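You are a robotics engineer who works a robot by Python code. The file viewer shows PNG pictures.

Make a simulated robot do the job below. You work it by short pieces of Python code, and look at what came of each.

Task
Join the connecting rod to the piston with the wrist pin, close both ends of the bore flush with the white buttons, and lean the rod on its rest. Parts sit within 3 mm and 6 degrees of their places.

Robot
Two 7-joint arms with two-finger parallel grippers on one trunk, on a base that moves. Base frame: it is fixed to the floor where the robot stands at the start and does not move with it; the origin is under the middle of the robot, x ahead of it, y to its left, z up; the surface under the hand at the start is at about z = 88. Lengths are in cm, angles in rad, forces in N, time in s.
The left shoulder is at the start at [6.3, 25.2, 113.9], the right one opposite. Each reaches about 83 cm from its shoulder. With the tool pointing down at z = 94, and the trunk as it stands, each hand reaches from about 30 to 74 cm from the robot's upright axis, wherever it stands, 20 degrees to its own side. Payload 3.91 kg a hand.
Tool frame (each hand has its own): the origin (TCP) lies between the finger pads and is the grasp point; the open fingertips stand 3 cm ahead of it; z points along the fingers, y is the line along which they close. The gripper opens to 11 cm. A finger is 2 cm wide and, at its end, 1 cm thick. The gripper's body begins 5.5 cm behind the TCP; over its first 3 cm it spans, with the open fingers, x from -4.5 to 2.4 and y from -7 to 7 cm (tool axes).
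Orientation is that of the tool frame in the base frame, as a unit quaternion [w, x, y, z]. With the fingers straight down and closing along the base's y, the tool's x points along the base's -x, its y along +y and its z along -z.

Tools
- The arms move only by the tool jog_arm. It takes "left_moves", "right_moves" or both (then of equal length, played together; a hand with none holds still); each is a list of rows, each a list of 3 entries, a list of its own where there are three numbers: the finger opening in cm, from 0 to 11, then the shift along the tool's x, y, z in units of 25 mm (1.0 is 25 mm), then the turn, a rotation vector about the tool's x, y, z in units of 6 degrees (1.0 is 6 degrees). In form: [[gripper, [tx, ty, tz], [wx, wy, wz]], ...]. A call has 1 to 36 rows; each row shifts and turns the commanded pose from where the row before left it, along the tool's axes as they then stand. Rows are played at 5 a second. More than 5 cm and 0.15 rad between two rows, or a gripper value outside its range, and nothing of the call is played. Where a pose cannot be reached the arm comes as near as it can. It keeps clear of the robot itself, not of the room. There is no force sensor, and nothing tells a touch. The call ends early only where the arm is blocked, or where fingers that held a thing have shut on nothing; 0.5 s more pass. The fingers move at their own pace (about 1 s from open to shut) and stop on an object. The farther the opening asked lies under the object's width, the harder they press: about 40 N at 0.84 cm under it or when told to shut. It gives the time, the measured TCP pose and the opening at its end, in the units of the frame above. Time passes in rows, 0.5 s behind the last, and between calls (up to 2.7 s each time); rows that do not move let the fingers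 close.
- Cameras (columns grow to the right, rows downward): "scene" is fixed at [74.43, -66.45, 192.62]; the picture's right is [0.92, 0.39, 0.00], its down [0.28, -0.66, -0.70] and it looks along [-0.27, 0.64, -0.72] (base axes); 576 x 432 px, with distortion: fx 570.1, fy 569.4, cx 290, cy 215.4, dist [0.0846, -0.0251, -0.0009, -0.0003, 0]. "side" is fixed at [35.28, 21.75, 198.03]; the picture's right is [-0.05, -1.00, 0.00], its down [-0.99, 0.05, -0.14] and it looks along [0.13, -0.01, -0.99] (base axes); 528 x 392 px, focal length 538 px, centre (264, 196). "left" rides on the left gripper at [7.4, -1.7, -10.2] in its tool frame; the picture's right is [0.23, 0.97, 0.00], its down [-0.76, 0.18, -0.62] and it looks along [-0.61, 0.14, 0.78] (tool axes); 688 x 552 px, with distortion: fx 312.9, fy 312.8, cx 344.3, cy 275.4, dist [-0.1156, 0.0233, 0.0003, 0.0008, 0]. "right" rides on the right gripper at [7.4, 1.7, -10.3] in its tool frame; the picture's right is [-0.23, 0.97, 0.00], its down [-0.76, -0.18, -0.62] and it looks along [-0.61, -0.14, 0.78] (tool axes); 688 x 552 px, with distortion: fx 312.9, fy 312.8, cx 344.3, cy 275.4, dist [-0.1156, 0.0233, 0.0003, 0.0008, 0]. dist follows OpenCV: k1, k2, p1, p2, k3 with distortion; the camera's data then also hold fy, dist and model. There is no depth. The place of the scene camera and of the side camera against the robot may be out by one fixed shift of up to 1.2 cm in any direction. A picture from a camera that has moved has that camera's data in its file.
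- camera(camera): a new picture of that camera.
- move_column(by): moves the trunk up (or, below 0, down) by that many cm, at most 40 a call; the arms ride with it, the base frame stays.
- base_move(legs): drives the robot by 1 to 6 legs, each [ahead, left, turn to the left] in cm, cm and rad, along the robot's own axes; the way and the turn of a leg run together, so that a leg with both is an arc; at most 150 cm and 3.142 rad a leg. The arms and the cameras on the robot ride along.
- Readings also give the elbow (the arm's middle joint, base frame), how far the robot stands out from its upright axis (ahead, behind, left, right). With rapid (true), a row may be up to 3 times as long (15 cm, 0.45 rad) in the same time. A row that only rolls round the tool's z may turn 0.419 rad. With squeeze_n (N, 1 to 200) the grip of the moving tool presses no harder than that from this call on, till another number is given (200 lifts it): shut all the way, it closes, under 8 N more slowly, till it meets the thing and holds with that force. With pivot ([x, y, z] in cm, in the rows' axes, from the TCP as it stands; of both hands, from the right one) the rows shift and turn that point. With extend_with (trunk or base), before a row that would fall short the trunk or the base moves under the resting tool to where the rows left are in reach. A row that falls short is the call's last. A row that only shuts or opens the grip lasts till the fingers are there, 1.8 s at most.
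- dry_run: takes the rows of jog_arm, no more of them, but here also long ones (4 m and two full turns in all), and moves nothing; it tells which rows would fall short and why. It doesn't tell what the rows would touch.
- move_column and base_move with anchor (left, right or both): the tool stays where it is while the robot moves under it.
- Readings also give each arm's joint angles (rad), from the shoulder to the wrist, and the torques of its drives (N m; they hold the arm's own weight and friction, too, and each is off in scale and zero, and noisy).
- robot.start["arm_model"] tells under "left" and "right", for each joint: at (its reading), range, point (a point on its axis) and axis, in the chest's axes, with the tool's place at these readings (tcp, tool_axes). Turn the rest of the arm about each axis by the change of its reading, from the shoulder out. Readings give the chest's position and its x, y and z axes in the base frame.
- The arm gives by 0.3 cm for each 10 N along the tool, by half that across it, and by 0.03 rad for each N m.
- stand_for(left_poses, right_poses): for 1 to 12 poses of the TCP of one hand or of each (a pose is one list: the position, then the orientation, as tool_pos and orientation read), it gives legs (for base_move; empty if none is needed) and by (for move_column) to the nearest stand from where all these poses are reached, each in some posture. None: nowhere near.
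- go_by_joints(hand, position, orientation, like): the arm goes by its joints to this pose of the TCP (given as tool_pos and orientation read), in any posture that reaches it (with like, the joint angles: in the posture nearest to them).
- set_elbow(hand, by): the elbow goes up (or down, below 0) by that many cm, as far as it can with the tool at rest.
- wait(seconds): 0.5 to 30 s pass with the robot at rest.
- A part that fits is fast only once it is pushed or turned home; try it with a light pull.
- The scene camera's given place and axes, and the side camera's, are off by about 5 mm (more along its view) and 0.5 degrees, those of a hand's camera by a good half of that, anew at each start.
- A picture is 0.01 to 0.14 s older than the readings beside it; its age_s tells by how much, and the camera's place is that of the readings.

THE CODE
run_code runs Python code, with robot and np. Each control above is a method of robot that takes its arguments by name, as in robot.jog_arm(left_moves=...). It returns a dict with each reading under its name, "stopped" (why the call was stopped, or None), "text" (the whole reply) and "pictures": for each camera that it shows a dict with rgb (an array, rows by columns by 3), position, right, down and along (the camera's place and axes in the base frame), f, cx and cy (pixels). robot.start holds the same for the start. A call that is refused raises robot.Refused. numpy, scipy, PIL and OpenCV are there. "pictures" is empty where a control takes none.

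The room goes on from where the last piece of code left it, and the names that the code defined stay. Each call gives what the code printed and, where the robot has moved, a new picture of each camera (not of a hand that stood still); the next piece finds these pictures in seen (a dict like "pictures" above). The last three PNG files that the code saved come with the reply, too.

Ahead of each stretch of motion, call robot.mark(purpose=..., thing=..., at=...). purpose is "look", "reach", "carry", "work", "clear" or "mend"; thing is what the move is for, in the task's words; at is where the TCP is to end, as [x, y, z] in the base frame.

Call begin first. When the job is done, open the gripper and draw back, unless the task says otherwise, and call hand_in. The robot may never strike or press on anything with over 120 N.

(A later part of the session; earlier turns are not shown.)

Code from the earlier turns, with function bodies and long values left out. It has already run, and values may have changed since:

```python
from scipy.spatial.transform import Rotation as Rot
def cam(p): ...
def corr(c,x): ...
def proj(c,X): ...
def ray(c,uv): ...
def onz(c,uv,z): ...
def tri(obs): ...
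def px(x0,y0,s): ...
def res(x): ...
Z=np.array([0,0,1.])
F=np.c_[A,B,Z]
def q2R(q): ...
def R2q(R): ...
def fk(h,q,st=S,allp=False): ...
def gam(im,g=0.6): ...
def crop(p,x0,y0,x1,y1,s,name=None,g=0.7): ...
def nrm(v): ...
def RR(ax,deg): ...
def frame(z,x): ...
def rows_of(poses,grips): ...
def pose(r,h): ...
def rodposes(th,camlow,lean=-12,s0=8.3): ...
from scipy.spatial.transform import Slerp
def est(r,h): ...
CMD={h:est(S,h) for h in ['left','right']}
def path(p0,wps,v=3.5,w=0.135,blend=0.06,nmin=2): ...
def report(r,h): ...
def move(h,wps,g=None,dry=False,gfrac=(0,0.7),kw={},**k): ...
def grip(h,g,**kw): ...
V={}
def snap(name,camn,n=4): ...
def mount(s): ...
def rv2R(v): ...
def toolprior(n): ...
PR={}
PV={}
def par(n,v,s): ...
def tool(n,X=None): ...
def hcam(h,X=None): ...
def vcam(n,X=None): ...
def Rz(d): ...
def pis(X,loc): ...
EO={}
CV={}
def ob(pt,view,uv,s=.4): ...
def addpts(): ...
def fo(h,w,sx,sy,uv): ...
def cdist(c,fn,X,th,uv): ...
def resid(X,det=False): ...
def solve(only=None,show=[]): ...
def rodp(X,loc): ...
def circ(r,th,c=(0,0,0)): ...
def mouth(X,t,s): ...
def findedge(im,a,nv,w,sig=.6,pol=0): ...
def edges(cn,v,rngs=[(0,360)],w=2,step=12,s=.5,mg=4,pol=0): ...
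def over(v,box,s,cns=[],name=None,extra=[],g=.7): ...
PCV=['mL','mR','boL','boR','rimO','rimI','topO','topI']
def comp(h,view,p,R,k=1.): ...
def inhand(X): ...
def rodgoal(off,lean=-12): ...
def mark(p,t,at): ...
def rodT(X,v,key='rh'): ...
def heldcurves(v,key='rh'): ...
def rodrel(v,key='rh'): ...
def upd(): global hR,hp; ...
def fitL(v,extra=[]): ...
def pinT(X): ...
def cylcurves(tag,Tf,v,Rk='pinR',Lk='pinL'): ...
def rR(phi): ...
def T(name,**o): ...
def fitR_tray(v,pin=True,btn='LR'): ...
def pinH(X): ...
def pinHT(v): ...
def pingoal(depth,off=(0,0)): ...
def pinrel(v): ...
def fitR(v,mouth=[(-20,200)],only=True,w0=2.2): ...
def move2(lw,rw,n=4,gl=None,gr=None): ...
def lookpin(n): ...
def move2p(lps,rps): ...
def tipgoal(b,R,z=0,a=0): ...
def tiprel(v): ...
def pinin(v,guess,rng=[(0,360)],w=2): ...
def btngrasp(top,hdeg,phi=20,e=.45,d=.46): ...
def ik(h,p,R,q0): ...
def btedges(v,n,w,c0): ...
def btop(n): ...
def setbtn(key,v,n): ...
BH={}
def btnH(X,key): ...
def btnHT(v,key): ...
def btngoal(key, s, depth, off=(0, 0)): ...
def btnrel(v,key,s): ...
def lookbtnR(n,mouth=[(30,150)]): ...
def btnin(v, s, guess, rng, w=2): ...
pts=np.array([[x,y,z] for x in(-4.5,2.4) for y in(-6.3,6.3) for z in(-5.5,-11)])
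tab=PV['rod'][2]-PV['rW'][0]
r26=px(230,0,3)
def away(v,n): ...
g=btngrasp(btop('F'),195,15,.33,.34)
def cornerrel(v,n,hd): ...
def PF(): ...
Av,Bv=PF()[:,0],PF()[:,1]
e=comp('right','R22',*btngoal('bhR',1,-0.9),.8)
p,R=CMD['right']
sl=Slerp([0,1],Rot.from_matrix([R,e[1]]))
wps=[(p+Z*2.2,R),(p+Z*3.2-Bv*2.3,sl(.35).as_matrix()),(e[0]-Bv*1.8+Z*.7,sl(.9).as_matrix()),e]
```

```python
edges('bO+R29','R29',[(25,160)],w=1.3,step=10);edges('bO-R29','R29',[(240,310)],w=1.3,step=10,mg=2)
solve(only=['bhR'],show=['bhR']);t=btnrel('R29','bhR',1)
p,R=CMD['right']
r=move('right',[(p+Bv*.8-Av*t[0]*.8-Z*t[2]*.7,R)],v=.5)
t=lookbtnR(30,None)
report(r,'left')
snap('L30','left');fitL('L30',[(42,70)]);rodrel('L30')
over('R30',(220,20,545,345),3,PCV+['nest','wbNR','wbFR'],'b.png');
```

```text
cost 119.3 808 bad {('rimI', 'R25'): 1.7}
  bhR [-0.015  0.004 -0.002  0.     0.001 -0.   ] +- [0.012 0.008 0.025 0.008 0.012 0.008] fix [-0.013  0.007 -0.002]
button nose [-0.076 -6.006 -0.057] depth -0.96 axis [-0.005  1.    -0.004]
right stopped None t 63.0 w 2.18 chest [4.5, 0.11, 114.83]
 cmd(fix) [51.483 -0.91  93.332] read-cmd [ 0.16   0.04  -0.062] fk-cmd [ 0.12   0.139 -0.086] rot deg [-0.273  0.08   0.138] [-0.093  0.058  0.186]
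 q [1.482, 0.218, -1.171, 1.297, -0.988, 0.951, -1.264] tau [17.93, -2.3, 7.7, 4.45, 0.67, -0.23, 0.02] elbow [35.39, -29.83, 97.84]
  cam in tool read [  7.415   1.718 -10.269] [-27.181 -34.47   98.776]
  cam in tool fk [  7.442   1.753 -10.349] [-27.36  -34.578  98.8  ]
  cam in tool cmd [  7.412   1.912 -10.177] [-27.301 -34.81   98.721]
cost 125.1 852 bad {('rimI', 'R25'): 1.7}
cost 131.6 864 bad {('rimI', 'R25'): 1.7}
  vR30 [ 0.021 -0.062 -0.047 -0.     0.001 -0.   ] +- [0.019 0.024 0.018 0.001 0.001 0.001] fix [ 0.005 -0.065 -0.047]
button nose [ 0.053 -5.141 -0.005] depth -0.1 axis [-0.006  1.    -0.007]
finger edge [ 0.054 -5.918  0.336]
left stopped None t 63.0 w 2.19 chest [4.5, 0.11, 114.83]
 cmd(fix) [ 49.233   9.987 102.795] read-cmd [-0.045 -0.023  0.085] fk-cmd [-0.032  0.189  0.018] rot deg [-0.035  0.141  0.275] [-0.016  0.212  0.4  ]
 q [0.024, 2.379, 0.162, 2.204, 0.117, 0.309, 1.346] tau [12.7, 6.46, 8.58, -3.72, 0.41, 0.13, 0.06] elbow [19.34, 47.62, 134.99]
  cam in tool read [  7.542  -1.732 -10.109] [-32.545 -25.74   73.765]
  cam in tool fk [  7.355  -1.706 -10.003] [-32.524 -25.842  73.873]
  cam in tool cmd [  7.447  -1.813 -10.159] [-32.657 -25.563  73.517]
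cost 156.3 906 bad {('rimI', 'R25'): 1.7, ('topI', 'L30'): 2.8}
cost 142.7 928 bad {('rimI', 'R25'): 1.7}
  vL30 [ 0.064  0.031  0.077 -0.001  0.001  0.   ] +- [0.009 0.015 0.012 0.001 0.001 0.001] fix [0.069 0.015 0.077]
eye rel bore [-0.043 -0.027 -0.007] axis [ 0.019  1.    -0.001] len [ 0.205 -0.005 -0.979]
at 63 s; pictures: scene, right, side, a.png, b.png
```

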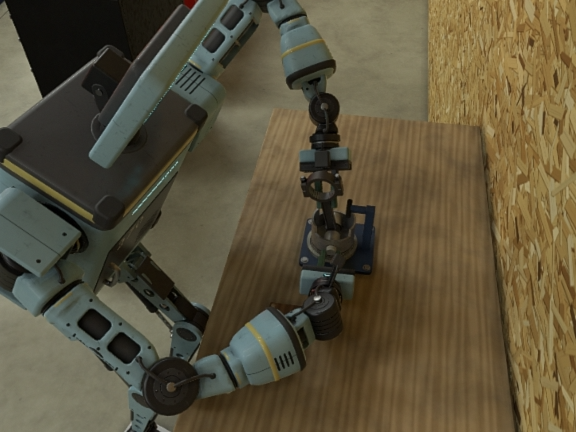

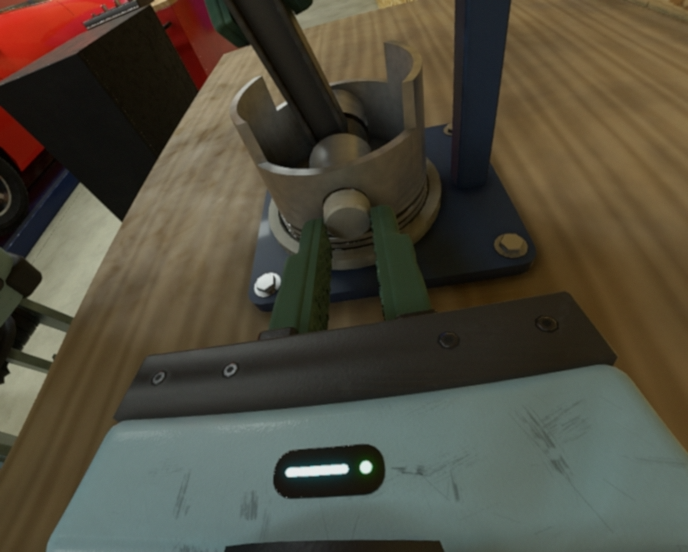

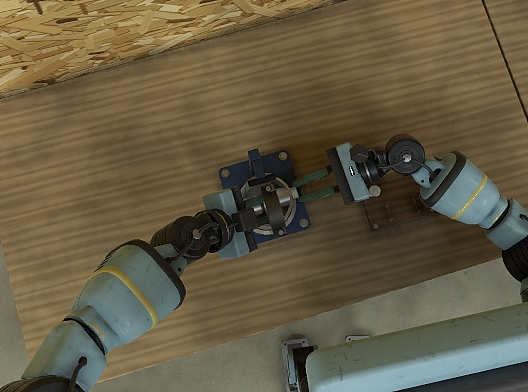

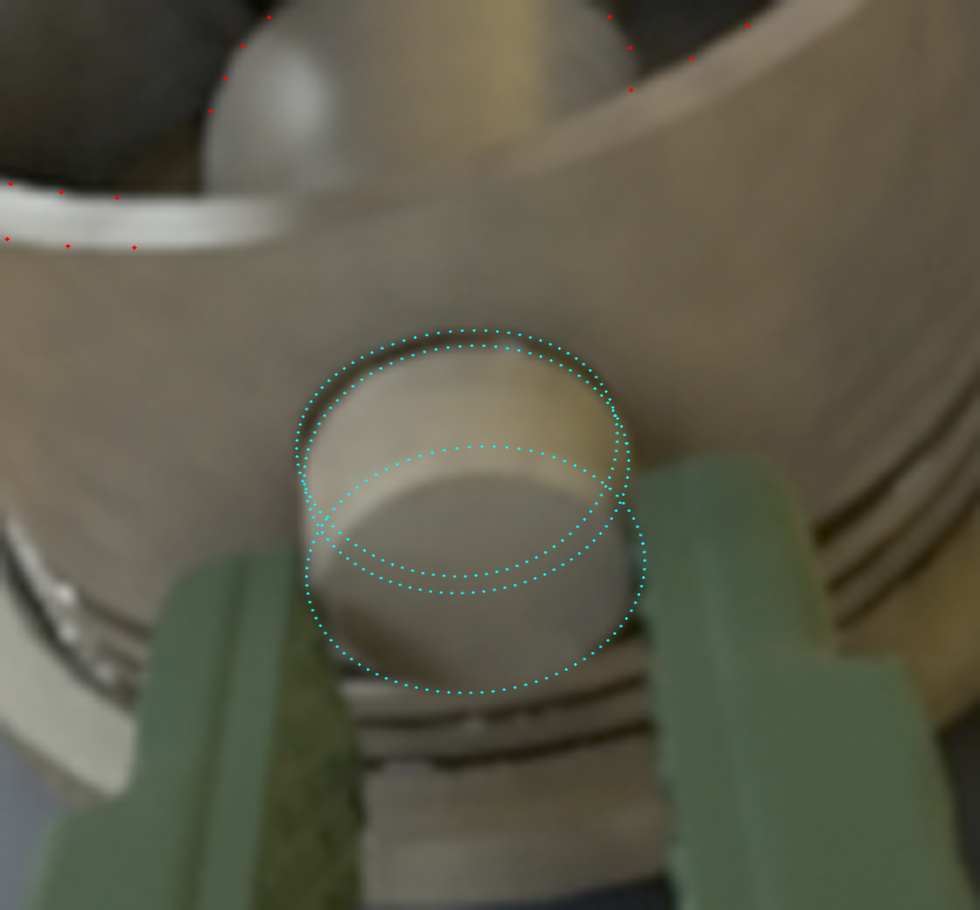

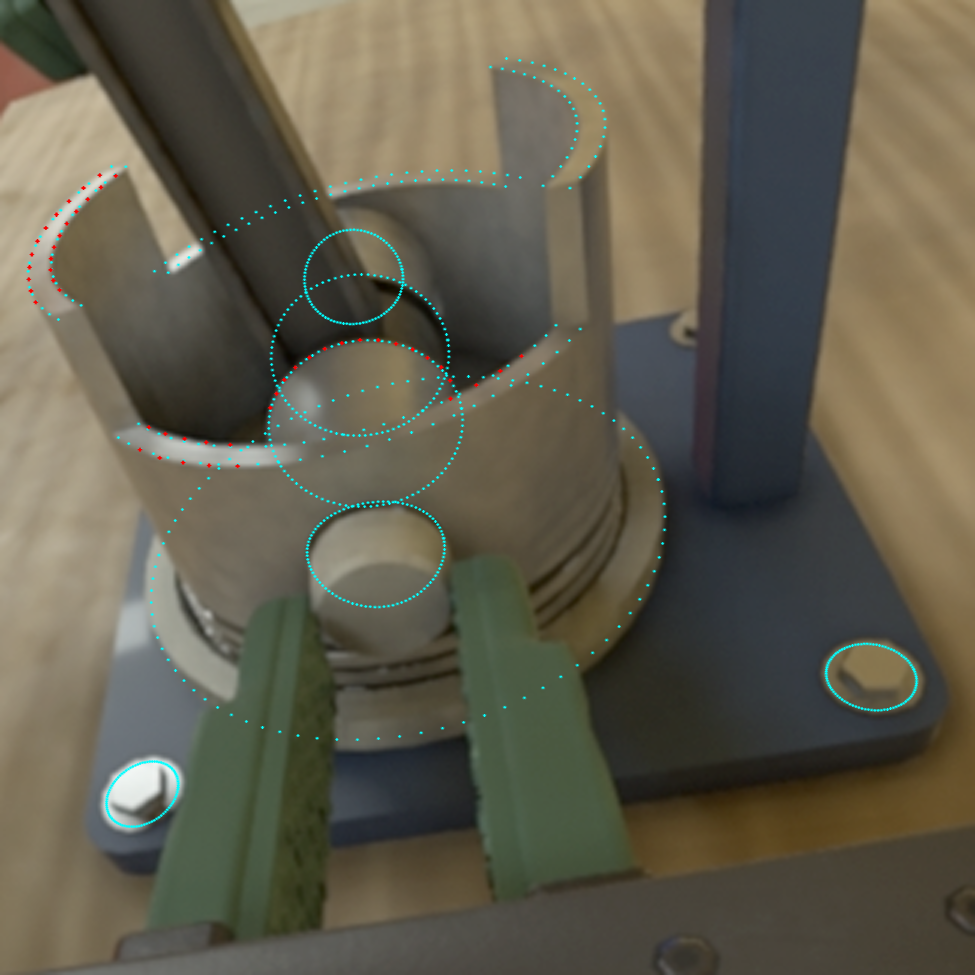

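```python
pl,Rl=CMD['left'];p,R=CMD['right'];c=PV['pis'][:3];D=Rz(0.9)
r=move2((c+D@(pl-c)+Av*.03,D@Rl),(p-Av*.035+Bv*.04,R),n=2)
t=lookbtnR(31,None)
snap('L31','left');fitL('L31',[(42,70)]);rodrel('L31')
```

```text
left stopped None t 63.9 w 2.19 chest [4.51, 0.1, 114.83]
 cmd(fix) [ 49.234   9.953 102.795] read-cmd [-0.048 -0.04   0.115] fk-cmd [-0.064  0.12   0.088] rot deg [ 0.089  0.195 -0.028] [ 0.126  0.059 -0.098]
 q [0.028, 2.384, 0.162, 2.21, 0.12, 0.298, 1.351] tau [13.57, 6.79, 7.93, -3.96, 0.42, -0.11, 0.09] elbow [19.21, 47.65, 135.04]
right stopped None t 63.9 w 2.18 chest [4.51, 0.1, 114.83]
 cmd(fix) [51.448 -0.871 93.332] read-cmd [ 0.096  0.139 -0.172] fk-cmd [ 0.059  0.043 -0.1  ] rot deg [-0.159  0.083  0.252] [-0.202 -0.053  0.18 ]
 q [1.482, 0.222, -1.173, 1.304, -0.99, 0.948, -1.262] tau [17.21, -2.43, 7.8, 4.45, 0.79, -0.16, -0.07] elbow [35.02, -29.95, 97.53]
  cam in tool read [  7.5     1.578 -10.391] [-27.504 -34.392  98.747]
  cam in tool fk [  7.444   1.651 -10.283] [-27.363 -34.484  98.819]
  cam in tool cmd [  7.399   1.727 -10.186] [-27.452 -34.732  98.639]
cost 151.2 978 bad {('rimI', 'R25'): 1.7}
cost 155.4 983 bad {('rimI', 'R25'): 1.7}
  vR31 [ 0.065 -0.062  0.029  0.     0.001 -0.   ] +- [0.019 0.024 0.019 0.001 0.001 0.001] fix [ 0.048 -0.076  0.029]
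button nose [-0.045 -5.105  0.024] depth -0.06 axis [-0.006  1.    -0.006]
finger edge [-0.043 -5.883  0.364]
  cam in tool read [  7.438  -1.656 -10.128] [-32.497 -25.78   73.782]
  cam in tool fk [  7.306  -1.648 -10.03 ] [-32.499 -25.774  73.622]
  cam in tool cmd [  7.305  -1.663 -10.203] [-32.316 -25.783  73.652]
cost 165.3 1035 bad {('rimI', 'R25'): 1.7}
cost 167.9 1047 bad {('rimI', 'R25'): 1.7}
  vL31 [ 0.034  0.065  0.02  -0.001  0.001  0.   ] +- [0.009 0.015 0.012 0.001 0.001 0.001] fix [0.049 0.055 0.02 ]
eye rel bore [-0.04  -0.033  0.009] axis [0.01  1.    0.001] len [ 0.205 -0.001 -0.979]
at 64 s; pictures: scene, side, a.png
```

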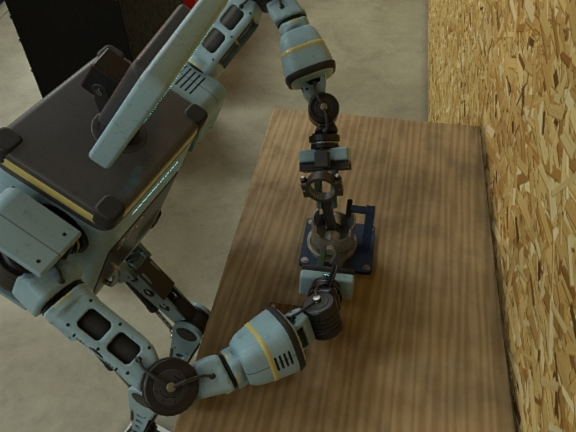

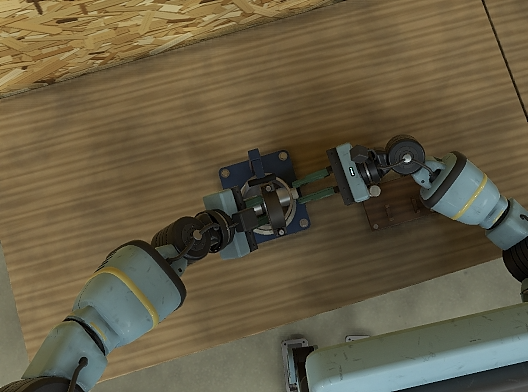

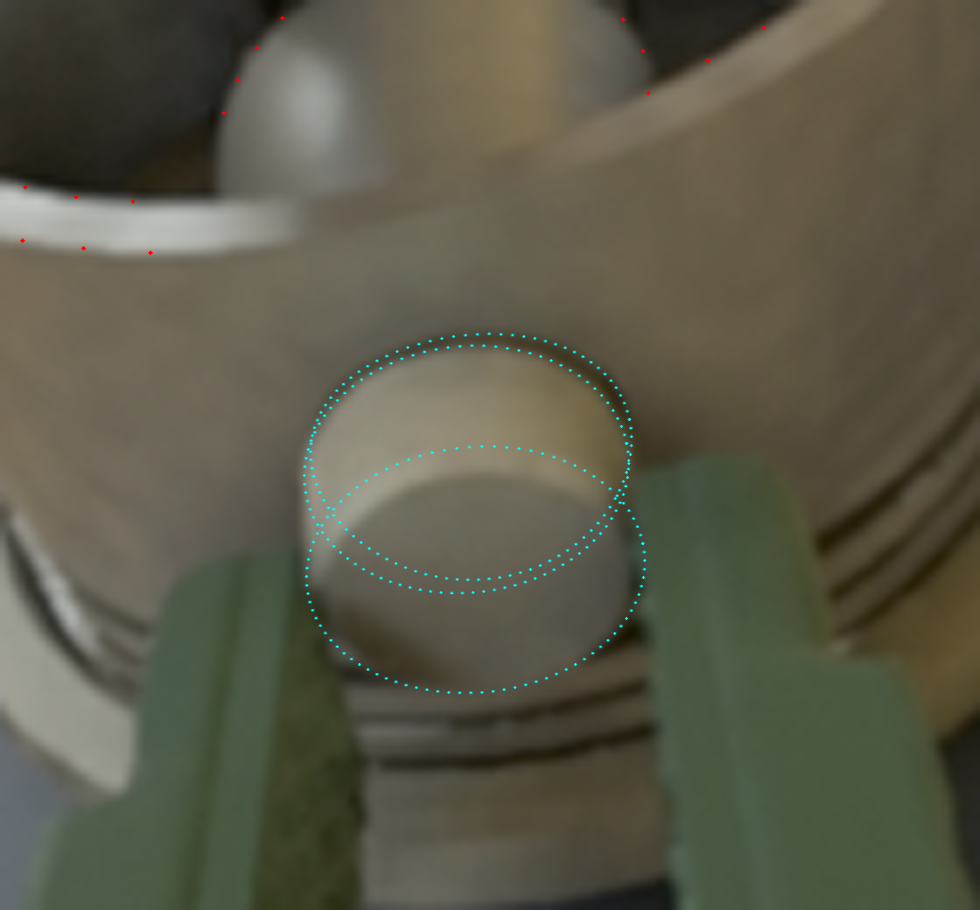

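```python
p,R=CMD['right']
mark('work','white button',p+Bv*.82)
r=move('right',[(p+Bv*.08+Av*.015-Z*.01,R),(p+Bv*.82+Av*.015-Z*.02,R)],v=.3,blend=0)
t=lookbtnR(32,None)
report(r,'left')
over('R32',(220,20,545,345),3,PCV+['nest','wbNR','wbFR'],'b.png');
```

```text
right stopped None t 65.0 w 2.18 chest [4.52, 0.1, 114.83]
 cmd(fix) [51.446 -0.051 93.312] read-cmd [ 0.165 -0.235 -0.032] fk-cmd [ 0.081 -0.067 -0.054] rot deg [-0.23   0.025  0.21 ] [-0.225  0.04   0.074]
 q [1.484, 0.208, -1.178, 1.3, -0.997, 0.937, -1.253] tau [17.07, -2.88, 7.82, 5.3, 0.84, 0.0, -0.08] elbow [35.12, -29.41, 97.64]
  cam in tool read [ 7.355  1.528 -9.902] [-27.468 -34.411  98.769]
  cam in tool fk [  7.334   1.624 -10.068] [-27.394 -34.504  98.673]
  cam in tool cmd [  7.301   1.721 -10.089] [-27.529 -34.742  98.631]
cost 175.5 1098 bad {('rimI', 'R25'): 1.7}
cost 179.3 1103 bad {('rimI', 'R25'): 1.7}
  vR32 [ 0.036 -0.035  0.033  0.     0.001 -0.   ] +- [0.018 0.022 0.018 0.001 0.001 0.001] fix [ 0.027 -0.042  0.033]
button nose [-0.018 -4.397  0.02 ] depth 0.65 axis [-0.005  1.    -0.007]
finger edge [-0.018 -5.174  0.361]
left stopped None t 65.0 w 2.19 chest [4.52, 0.1, 114.83]
 cmd(fix) [ 49.234   9.953 102.795] read-cmd [-0.036 -0.033  0.115] fk-cmd [-0.053  0.147  0.056] rot deg [ 0.089  0.195 -0.028] [ 0.154  0.098 -0.057]
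 q [0.028, 2.384, 0.161, 2.21, 0.12, 0.298, 1.351] tau [13.49, 7.22, 8.19, -4.26, 0.36, -0.04, 0.1] elbow [19.26, 47.54, 134.77]
at 65 s; pictures: scene, right, side, a.png, b.png
```

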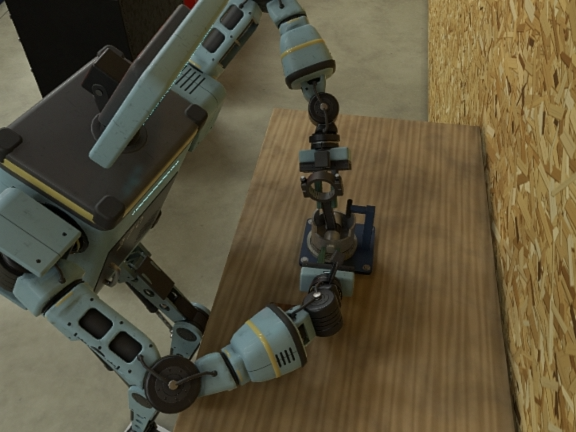

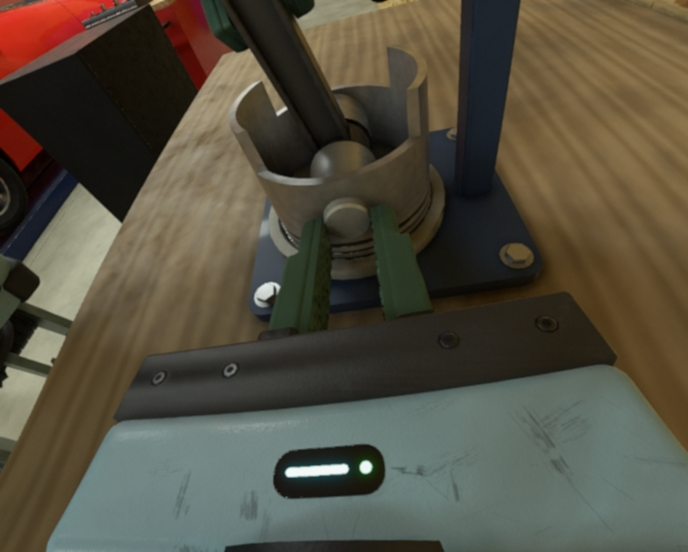

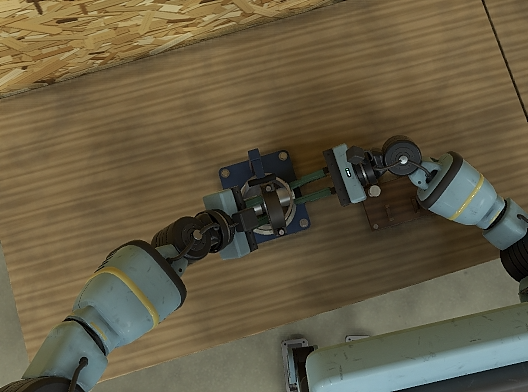

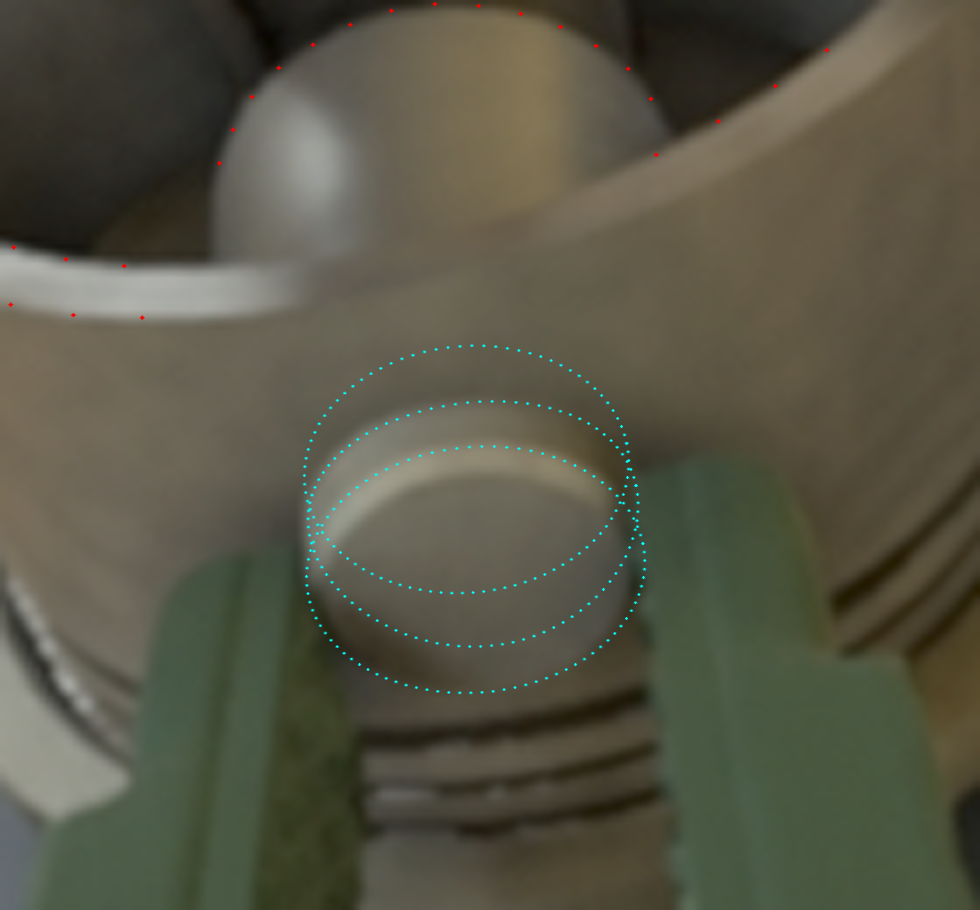

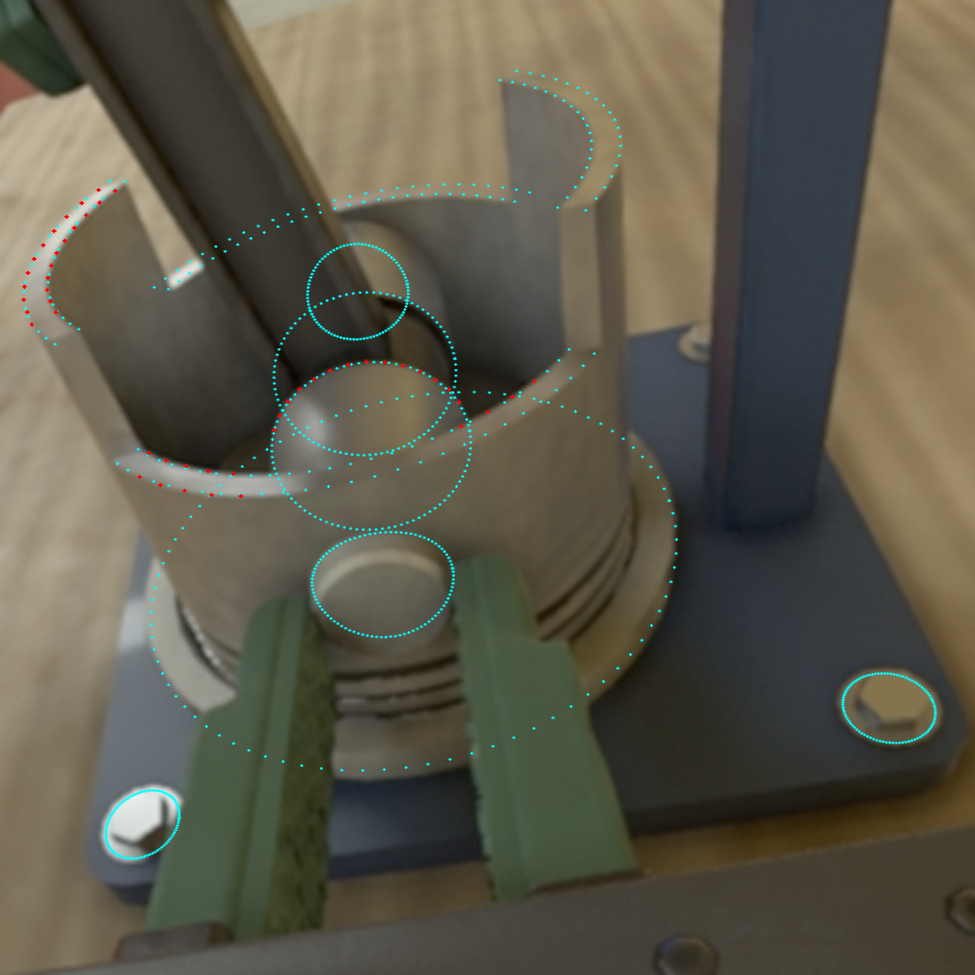

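```python
p,R=CMD['right']
r=move('right',[(p+Bv*.15,R)])
t=lookbtnR(33,None)
report(r,'left')
over('R33',(220,20,545,345),3,PCV+['nest','wbNR','wbFR'],'b.png');
```

```text
right stopped None t 65.7 w 2.18 chest [4.51, 0.09, 114.83]
 cmd(fix) [51.443  0.099 93.312] read-cmd [-0.047 -0.126  0.038] fk-cmd [-0.007 -0.045 -0.04 ] rot deg [-0.162  0.052  0.027] [-0.205  0.097  0.118]
 q [1.484, 0.206, -1.18, 1.302, -0.998, 0.934, -1.25] tau [18.62, -3.77, 7.96, 5.45, 0.96, -0.37, 0.03] elbow [35.12, -29.41, 97.64]
  cam in tool read [  7.289   1.839 -10.142] [-27.358 -34.599  98.707]
  cam in tool fk [  7.335   1.777 -10.249] [-27.396 -34.479  98.731]
  cam in tool cmd [  7.319   1.803 -10.251] [-27.462 -34.764  98.712]
cost 188.8 1147 bad {('rimI', 'R25'): 1.7}
cost 191.9 1159 bad {('rimI', 'R25'): 1.7}
  vR33 [ 0.108 -0.073 -0.009  0.     0.    -0.   ] +- [0.018 0.022 0.018 0.001 0.001 0.001] fix [ 0.088 -0.096 -0.009]
button nose [-0.024 -4.306  0.034] depth 0.74 axis [-0.004  1.    -0.007]
finger edge [-0.024 -5.084  0.375]
left stopped None t 65.7 w 2.19 chest [4.51, 0.09, 114.83]
 cmd(fix) [ 49.234   9.953 102.795] read-cmd [-0.046 -0.03   0.115] fk-cmd [-0.065  0.143  0.062] rot deg [ 0.21   0.229 -0.126] [ 0.159  0.092 -0.056]
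 q [0.028, 2.384, 0.161, 2.21, 0.12, 0.298, 1.351] tau [13.39, 6.33, 8.38, -4.11, 0.34, -0.15, 0.02] elbow [19.26, 47.54, 134.77]
at 66 s; pictures: scene, side, a.png, b.png
```

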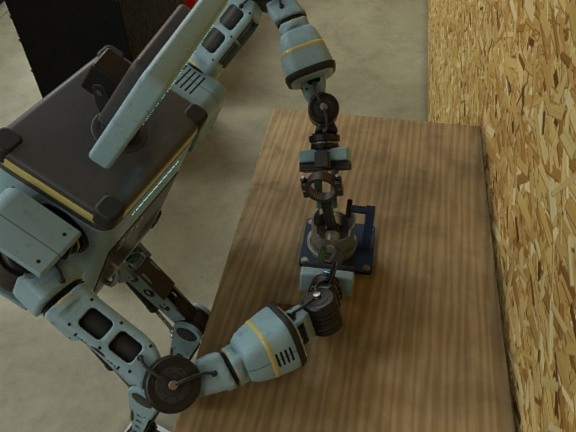

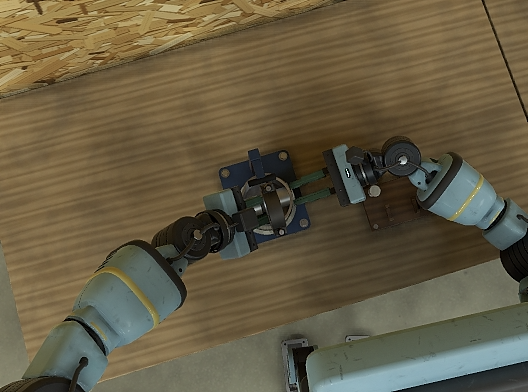

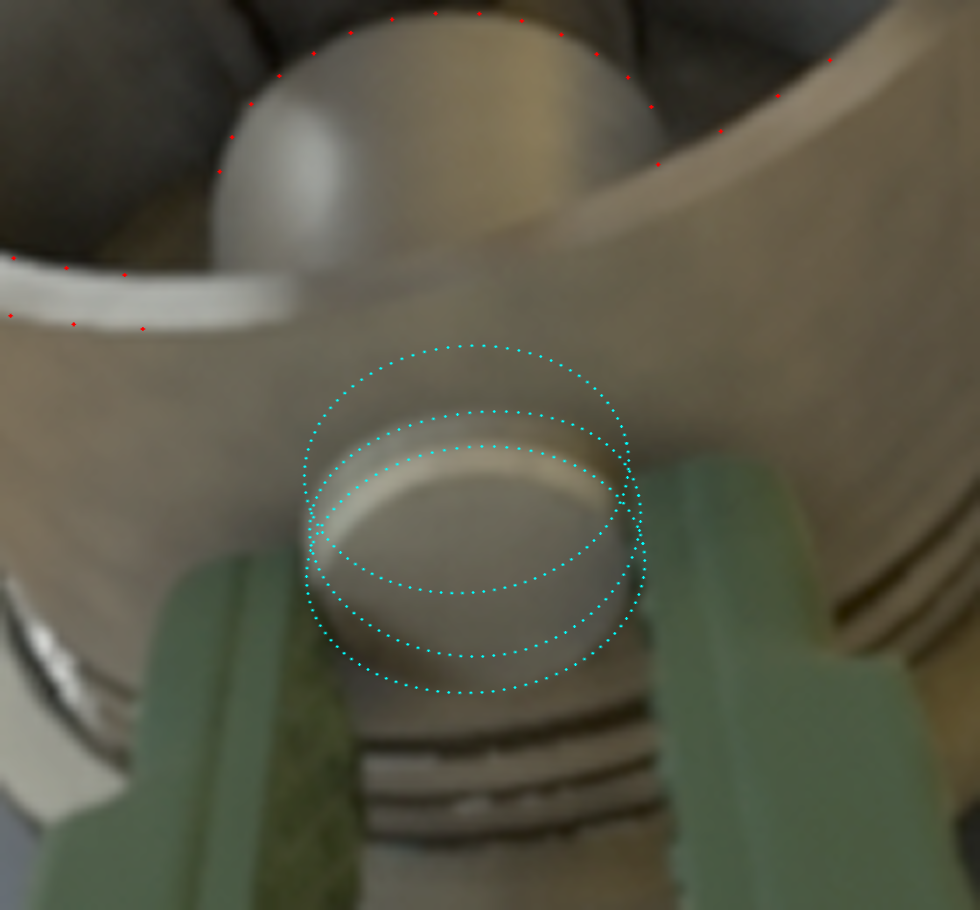

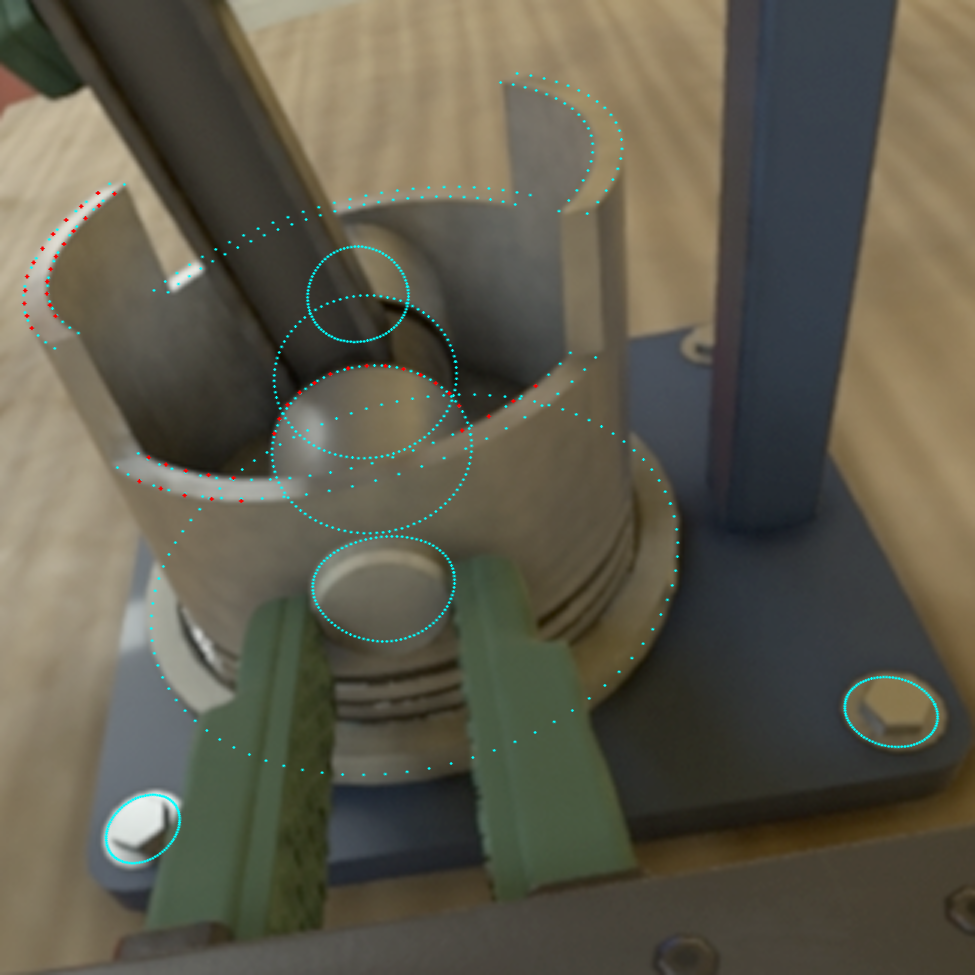

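```python
p,R=CMD['right']
r=move('right',[(p+Bv*.11+Av*.02,R)])
t=lookbtnR(34,None)
report(r,'left')
over('R34',(220,20,545,345),3,PCV+['nest','wbNR','wbFR'],'b.png');
```

```text
right stopped None t 66.5 w 2.18 chest [4.5, 0.08, 114.83]
 cmd(fix) [51.461  0.21  93.312] read-cmd [ 0.166 -0.18  -0.122] fk-cmd [ 0.054 -0.029  0.067] rot deg [0.067 0.058 0.256] [-0.014  0.01   0.022]
 q [1.484, 0.202, -1.178, 1.299, -0.998, 0.932, -1.251] tau [17.33, -4.68, 7.76, 4.64, 0.83, -0.29, -0.05] elbow [35.14, -29.26, 97.23]
  cam in tool read [  7.547   1.62  -10.224] [-27.651 -34.517  98.79 ]
  cam in tool fk [  7.31    1.769 -10.325] [-27.415 -34.651  98.695]
  cam in tool cmd [  7.369   1.826 -10.369] [-27.409 -34.683  98.689]
cost 196.1 1202 bad {('rimI', 'R25'): 1.7}
cost 203.2 1215 bad {('rimI', 'R25'): 1.7}
  vR34 [ 0.021 -0.076 -0.041 -0.     0.     0.   ] +- [0.018 0.022 0.017 0.001 0.001 0.001] fix [ 0.002 -0.079 -0.041]
button nose [ 0.007 -4.222  0.019] depth 0.82 axis [-0.005  1.    -0.004]
finger edge [ 0.007 -5.     0.358]
left stopped None t 66.5 w 2.19 chest [4.5, 0.08, 114.83]
 cmd(fix) [ 49.234   9.953 102.795] read-cmd [-0.048 -0.04   0.125] fk-cmd [-0.074  0.134  0.069] rot deg [ 0.333  0.059 -0.044] [ 0.163  0.083 -0.057]
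 q [0.028, 2.384, 0.161, 2.21, 0.12, 0.298, 1.351] tau [13.62, 7.24, 8.21, -3.93, 0.39, -0.12, 0.11] elbow [19.26, 47.54, 134.77]
at 67 s; pictures: scene, side, a.png, b.png
```

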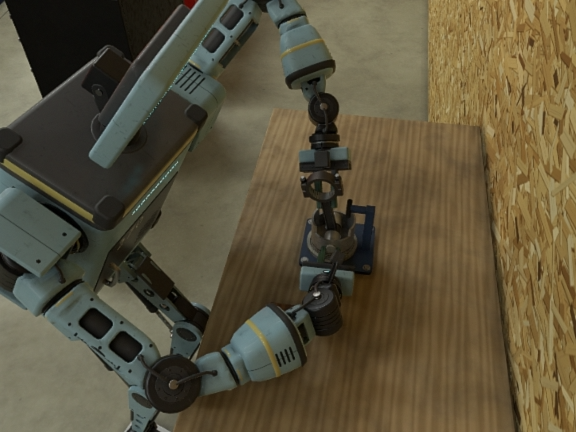

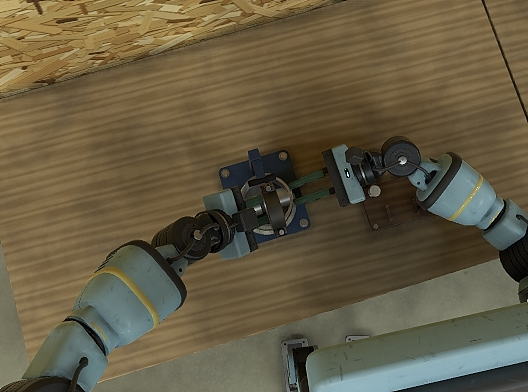

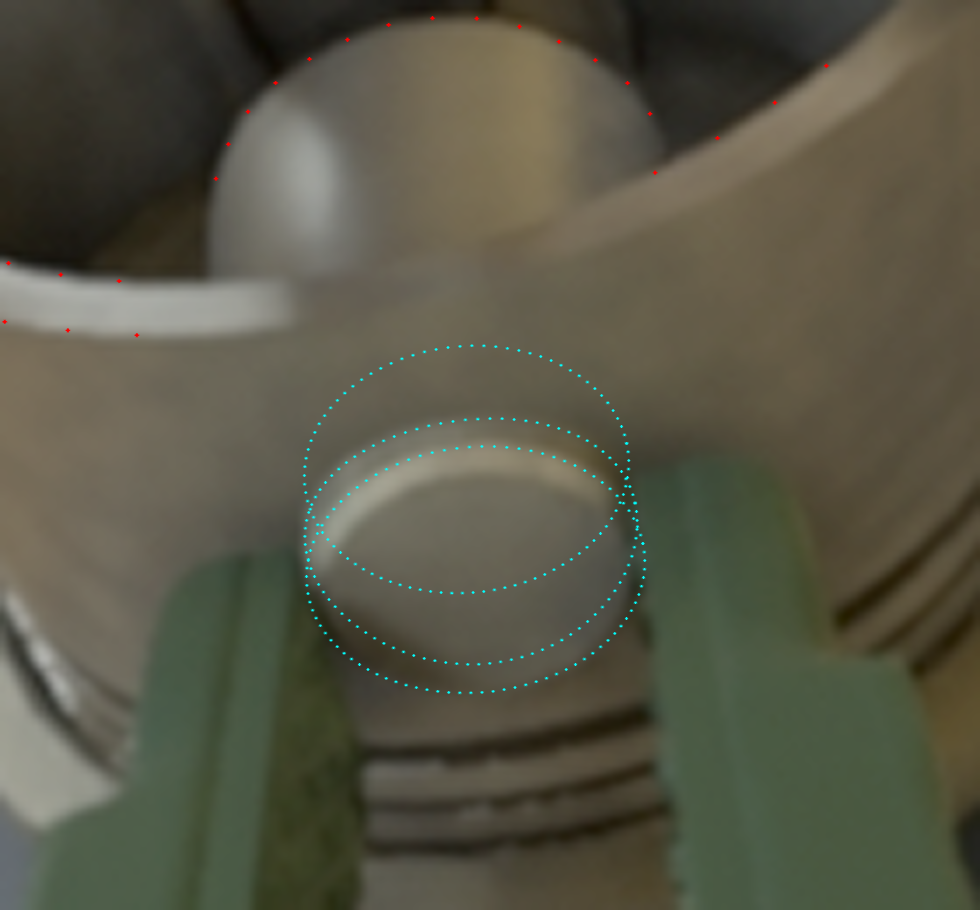

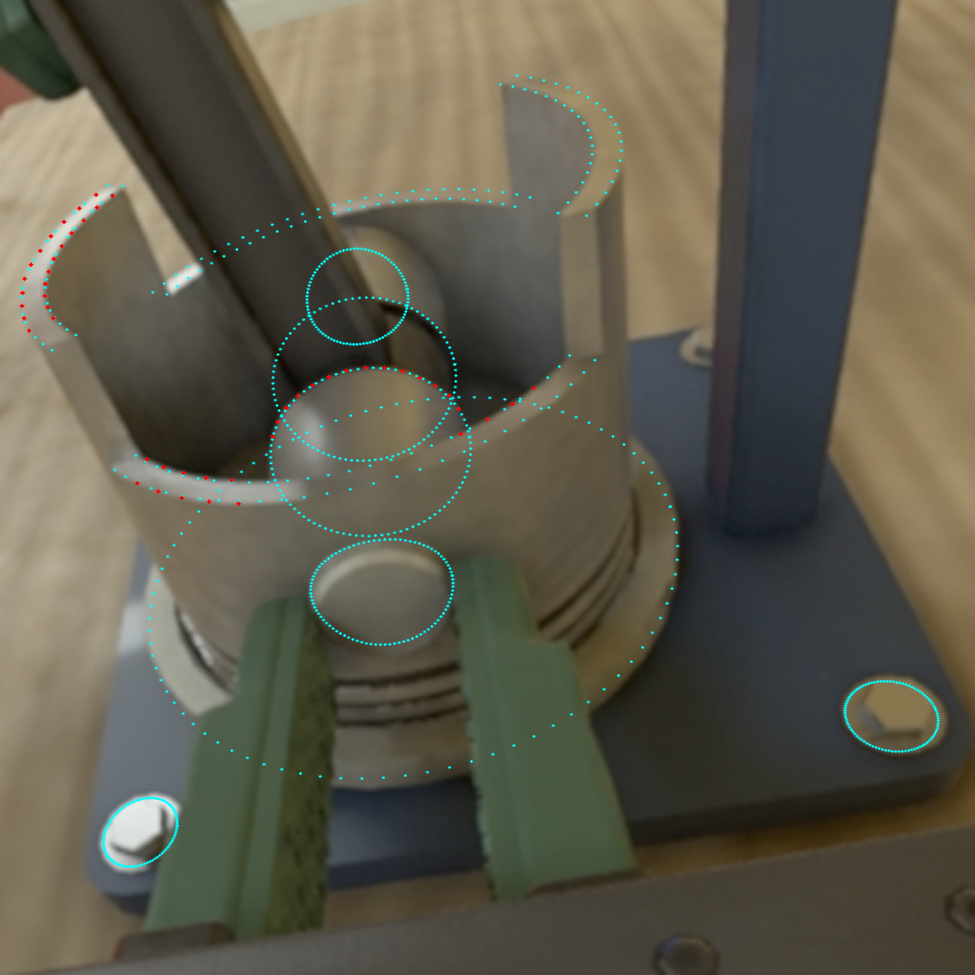

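```python
p,R=CMD['right']
mark('clear','white button',p-Bv*.95-Z*.3)
r=grip('right',3.1)
r=move('right',[(p-Bv*.95-Z*.3,R)],v=.6)
snap('R35','right');fitR('R35',mouth=None);tiprel('R35')
cs=btnin('R35',-1,-5.42,[(40,150)])
over('R35',(280,140,420,270),7,cs+['mR'],'a.png');
```

```text
right stopped None t 67.3 w 3.16 chest [4.51, 0.1, 114.83]
 cmd(fix) [51.461  0.21  93.312] read-cmd [-0.027  0.042 -0.042] fk-cmd [-0.003  0.039 -0.101] rot deg [-0.047  0.055  0.142] [-0.112  0.101 -0.   ]
 q [1.482, 0.202, -1.18, 1.3, -1.0, 0.93, -1.25] tau [17.03, -2.53, 7.45, 4.94, 0.72, -0.14, 0.02] elbow [35.14, -29.26, 97.23]
right stopped None t 68.3 w 3.1 chest [4.5, 0.09, 114.83]
 cmd(fix) [51.48  -0.74  93.012] read-cmd [0.138 0.103 0.008] fk-cmd [ 0.087  0.099 -0.062] rot deg [-0.047  0.055  0.142] [-0.134  0.031 -0.035]
 q [1.477, 0.216, -1.173, 1.297, -0.993, 0.944, -1.265] tau [17.14, -2.52, 8.0, 4.65, 0.78, -0.13, -0.08] elbow [34.88, -29.63, 97.6]
  cam in tool read [  7.4     1.623 -10.207] [-27.621 -34.454  98.734]
  cam in tool fk [  7.455   1.703 -10.23 ] [-27.425 -34.531  98.656]
  cam in tool cmd [  7.442   1.793 -10.103] [-27.551 -34.619  98.686]
cost 233.8 1249 bad {('rimI', 'R25'): 1.7, ('topO', 'R35'): 3.3}
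cost 213.1 1266 bad {('rimI', 'R25'): 1.7}
  vR35 [ 0.08  -0.104 -0.054 -0.     0.001 -0.   ] +- [0.019 0.025 0.019 0.001 0.001 0.001] fix [ 0.053 -0.12  -0.054]
finger edge [ 0.059 -5.757  0.05 ]
cost 213.2 1272 bad {('rimI', 'R25'): 1.7}
  bfR35 [-5.505] +- [0.019]
at 68 s; pictures: scene, right, side, a.png
```

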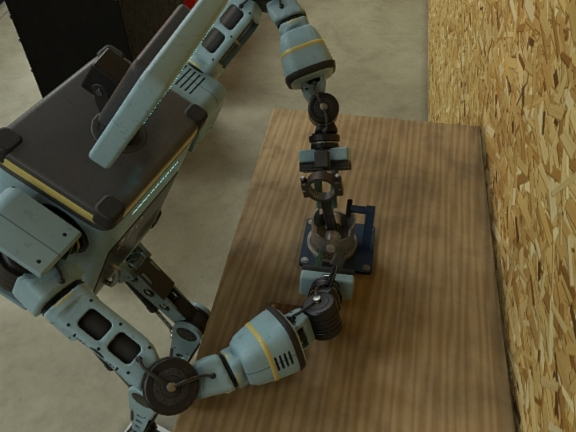

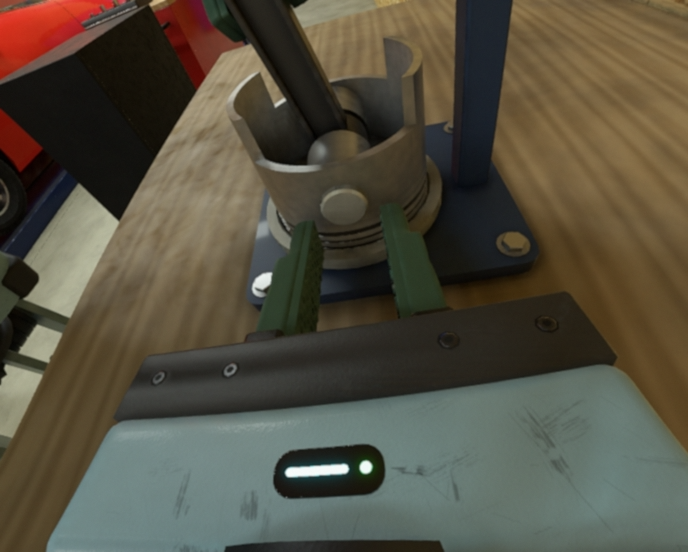

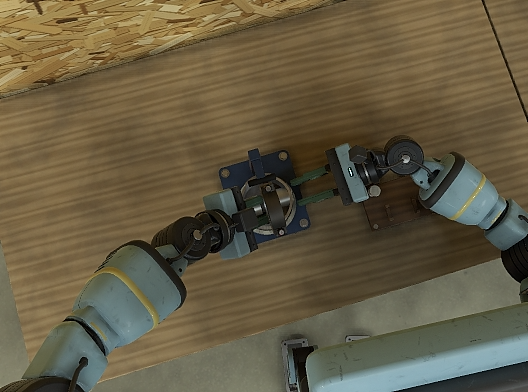

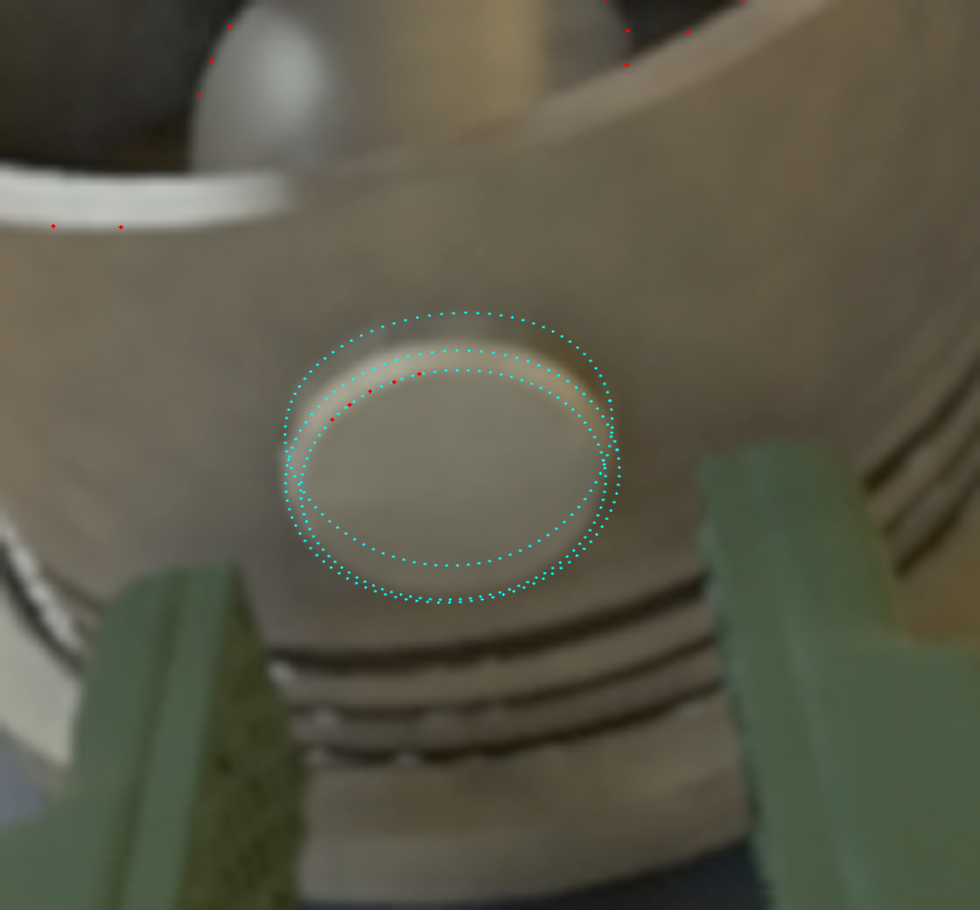

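```python
def btnin(v,s,guess,rng,w=2):
    par('bf'+v,guess,1)
    CV['bF'+v]=lambda X,t:pis(X,np.c_[1.02*np.cos(t),0*t+X['bf'+v][0],1.02*np.sin(t)])
    CV['bE'+v]=lambda X,t:pis(X,np.c_[1.17*np.cos(t),0*t+X['bf'+v][0]-s*.13,1.17*np.sin(t)])
    edges('bF'+v,v,rng,w=w,step=10,mg=2);solve(only=['bf'+v],show=['bf'+v]);return ['bF'+v,'bE'+v]
p,R=CMD['right']
mark('work','white button',p+Bv*.88)
r=grip('right',0)
r=move('right',[(p+Bv*.88-Av*.03,R)],v=.3)
snap('R36','right');fitR('R36',mouth=None);tiprel('R36')
cs=btnin('R36',-1,-4.98,[(40,150)],w=1)
over('R36',(280,140,420,270),7,cs+['mR'],'a.png');crop(V['R36'],280,140,420,270,7,'b.png')
report(r,'left')
```

```text
right stopped None t 69.7 w 0.01 chest [4.5, 0.1, 114.83]
 cmd(fix) [51.48  -0.74  93.012] read-cmd [ 0.14   0.113 -0.022] fk-cmd [ 0.05   0.126 -0.189] rot deg [-0.148  0.18   0.125] [-0.154  0.219  0.025]
 q [1.475, 0.215, -1.173, 1.295, -0.993, 0.946, -1.265] tau [17.07, -3.01, 7.59, 4.28, 0.71, -0.2, -0.05] elbow [34.88, -29.63, 97.6]
right stopped None t 71.2 w 0.01 chest [4.5, 0.09, 114.83]
 cmd(fix) [51.432  0.139 93.012] read-cmd [ 0.148 -0.046  0.018] fk-cmd [ 0.057  0.04  -0.073] rot deg [-0.08   0.206 -0.058] [-0.133  0.134 -0.074]
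 q [1.477, 0.201, -1.178, 1.295, -1.002, 0.932, -1.255] tau [17.25, -3.19, 7.62, 4.13, 0.75, -0.11, -0.06] elbow [34.72, -29.06, 97.24]
  cam in tool read [  7.358   1.608 -10.061] [-27.366 -34.649  98.634]
  cam in tool fk [  7.412   1.711 -10.177] [-27.279 -34.66   98.69 ]
  cam in tool cmd [  7.369   1.782 -10.104] [-27.384 -34.774  98.828]
cost 226.3 1321 bad {('rimI', 'R25'): 1.7}
cost 224.1 1328 bad {('rimI', 'R25'): 1.7}
  vR36 [ 0.013 -0.06  -0.007  0.     0.001  0.   ] +- [0.017 0.022 0.017 0.001 0.001 0.001] fix [-0.002 -0.062 -0.007]
finger edge [-0.04  -4.895  0.074]
cost 224.1 1333 bad {('rimI', 'R25'): 1.7}
  bfR36 [-4.918] +- [0.019] 
left stopped None t 71.2 w 2.19 chest [4.5, 0.09, 114.83]
 cmd(fix) [ 49.234   9.953 102.795] read-cmd [-0.046 -0.03   0.115] fk-cmd [-0.071  0.145  0.063] rot deg [ 0.003  0.133 -0.01 ] [ 0.158  0.089 -0.056]
 q [0.028, 2.384, 0.161, 2.21, 0.12, 0.298, 1.351] tau [13.06, 6.17, 8.49, -4.24, 0.34, -0.12, 0.01] elbow [19.23, 47.71, 134.87]
at 71 s; pictures: scene, right, side, a.png, b.png
```

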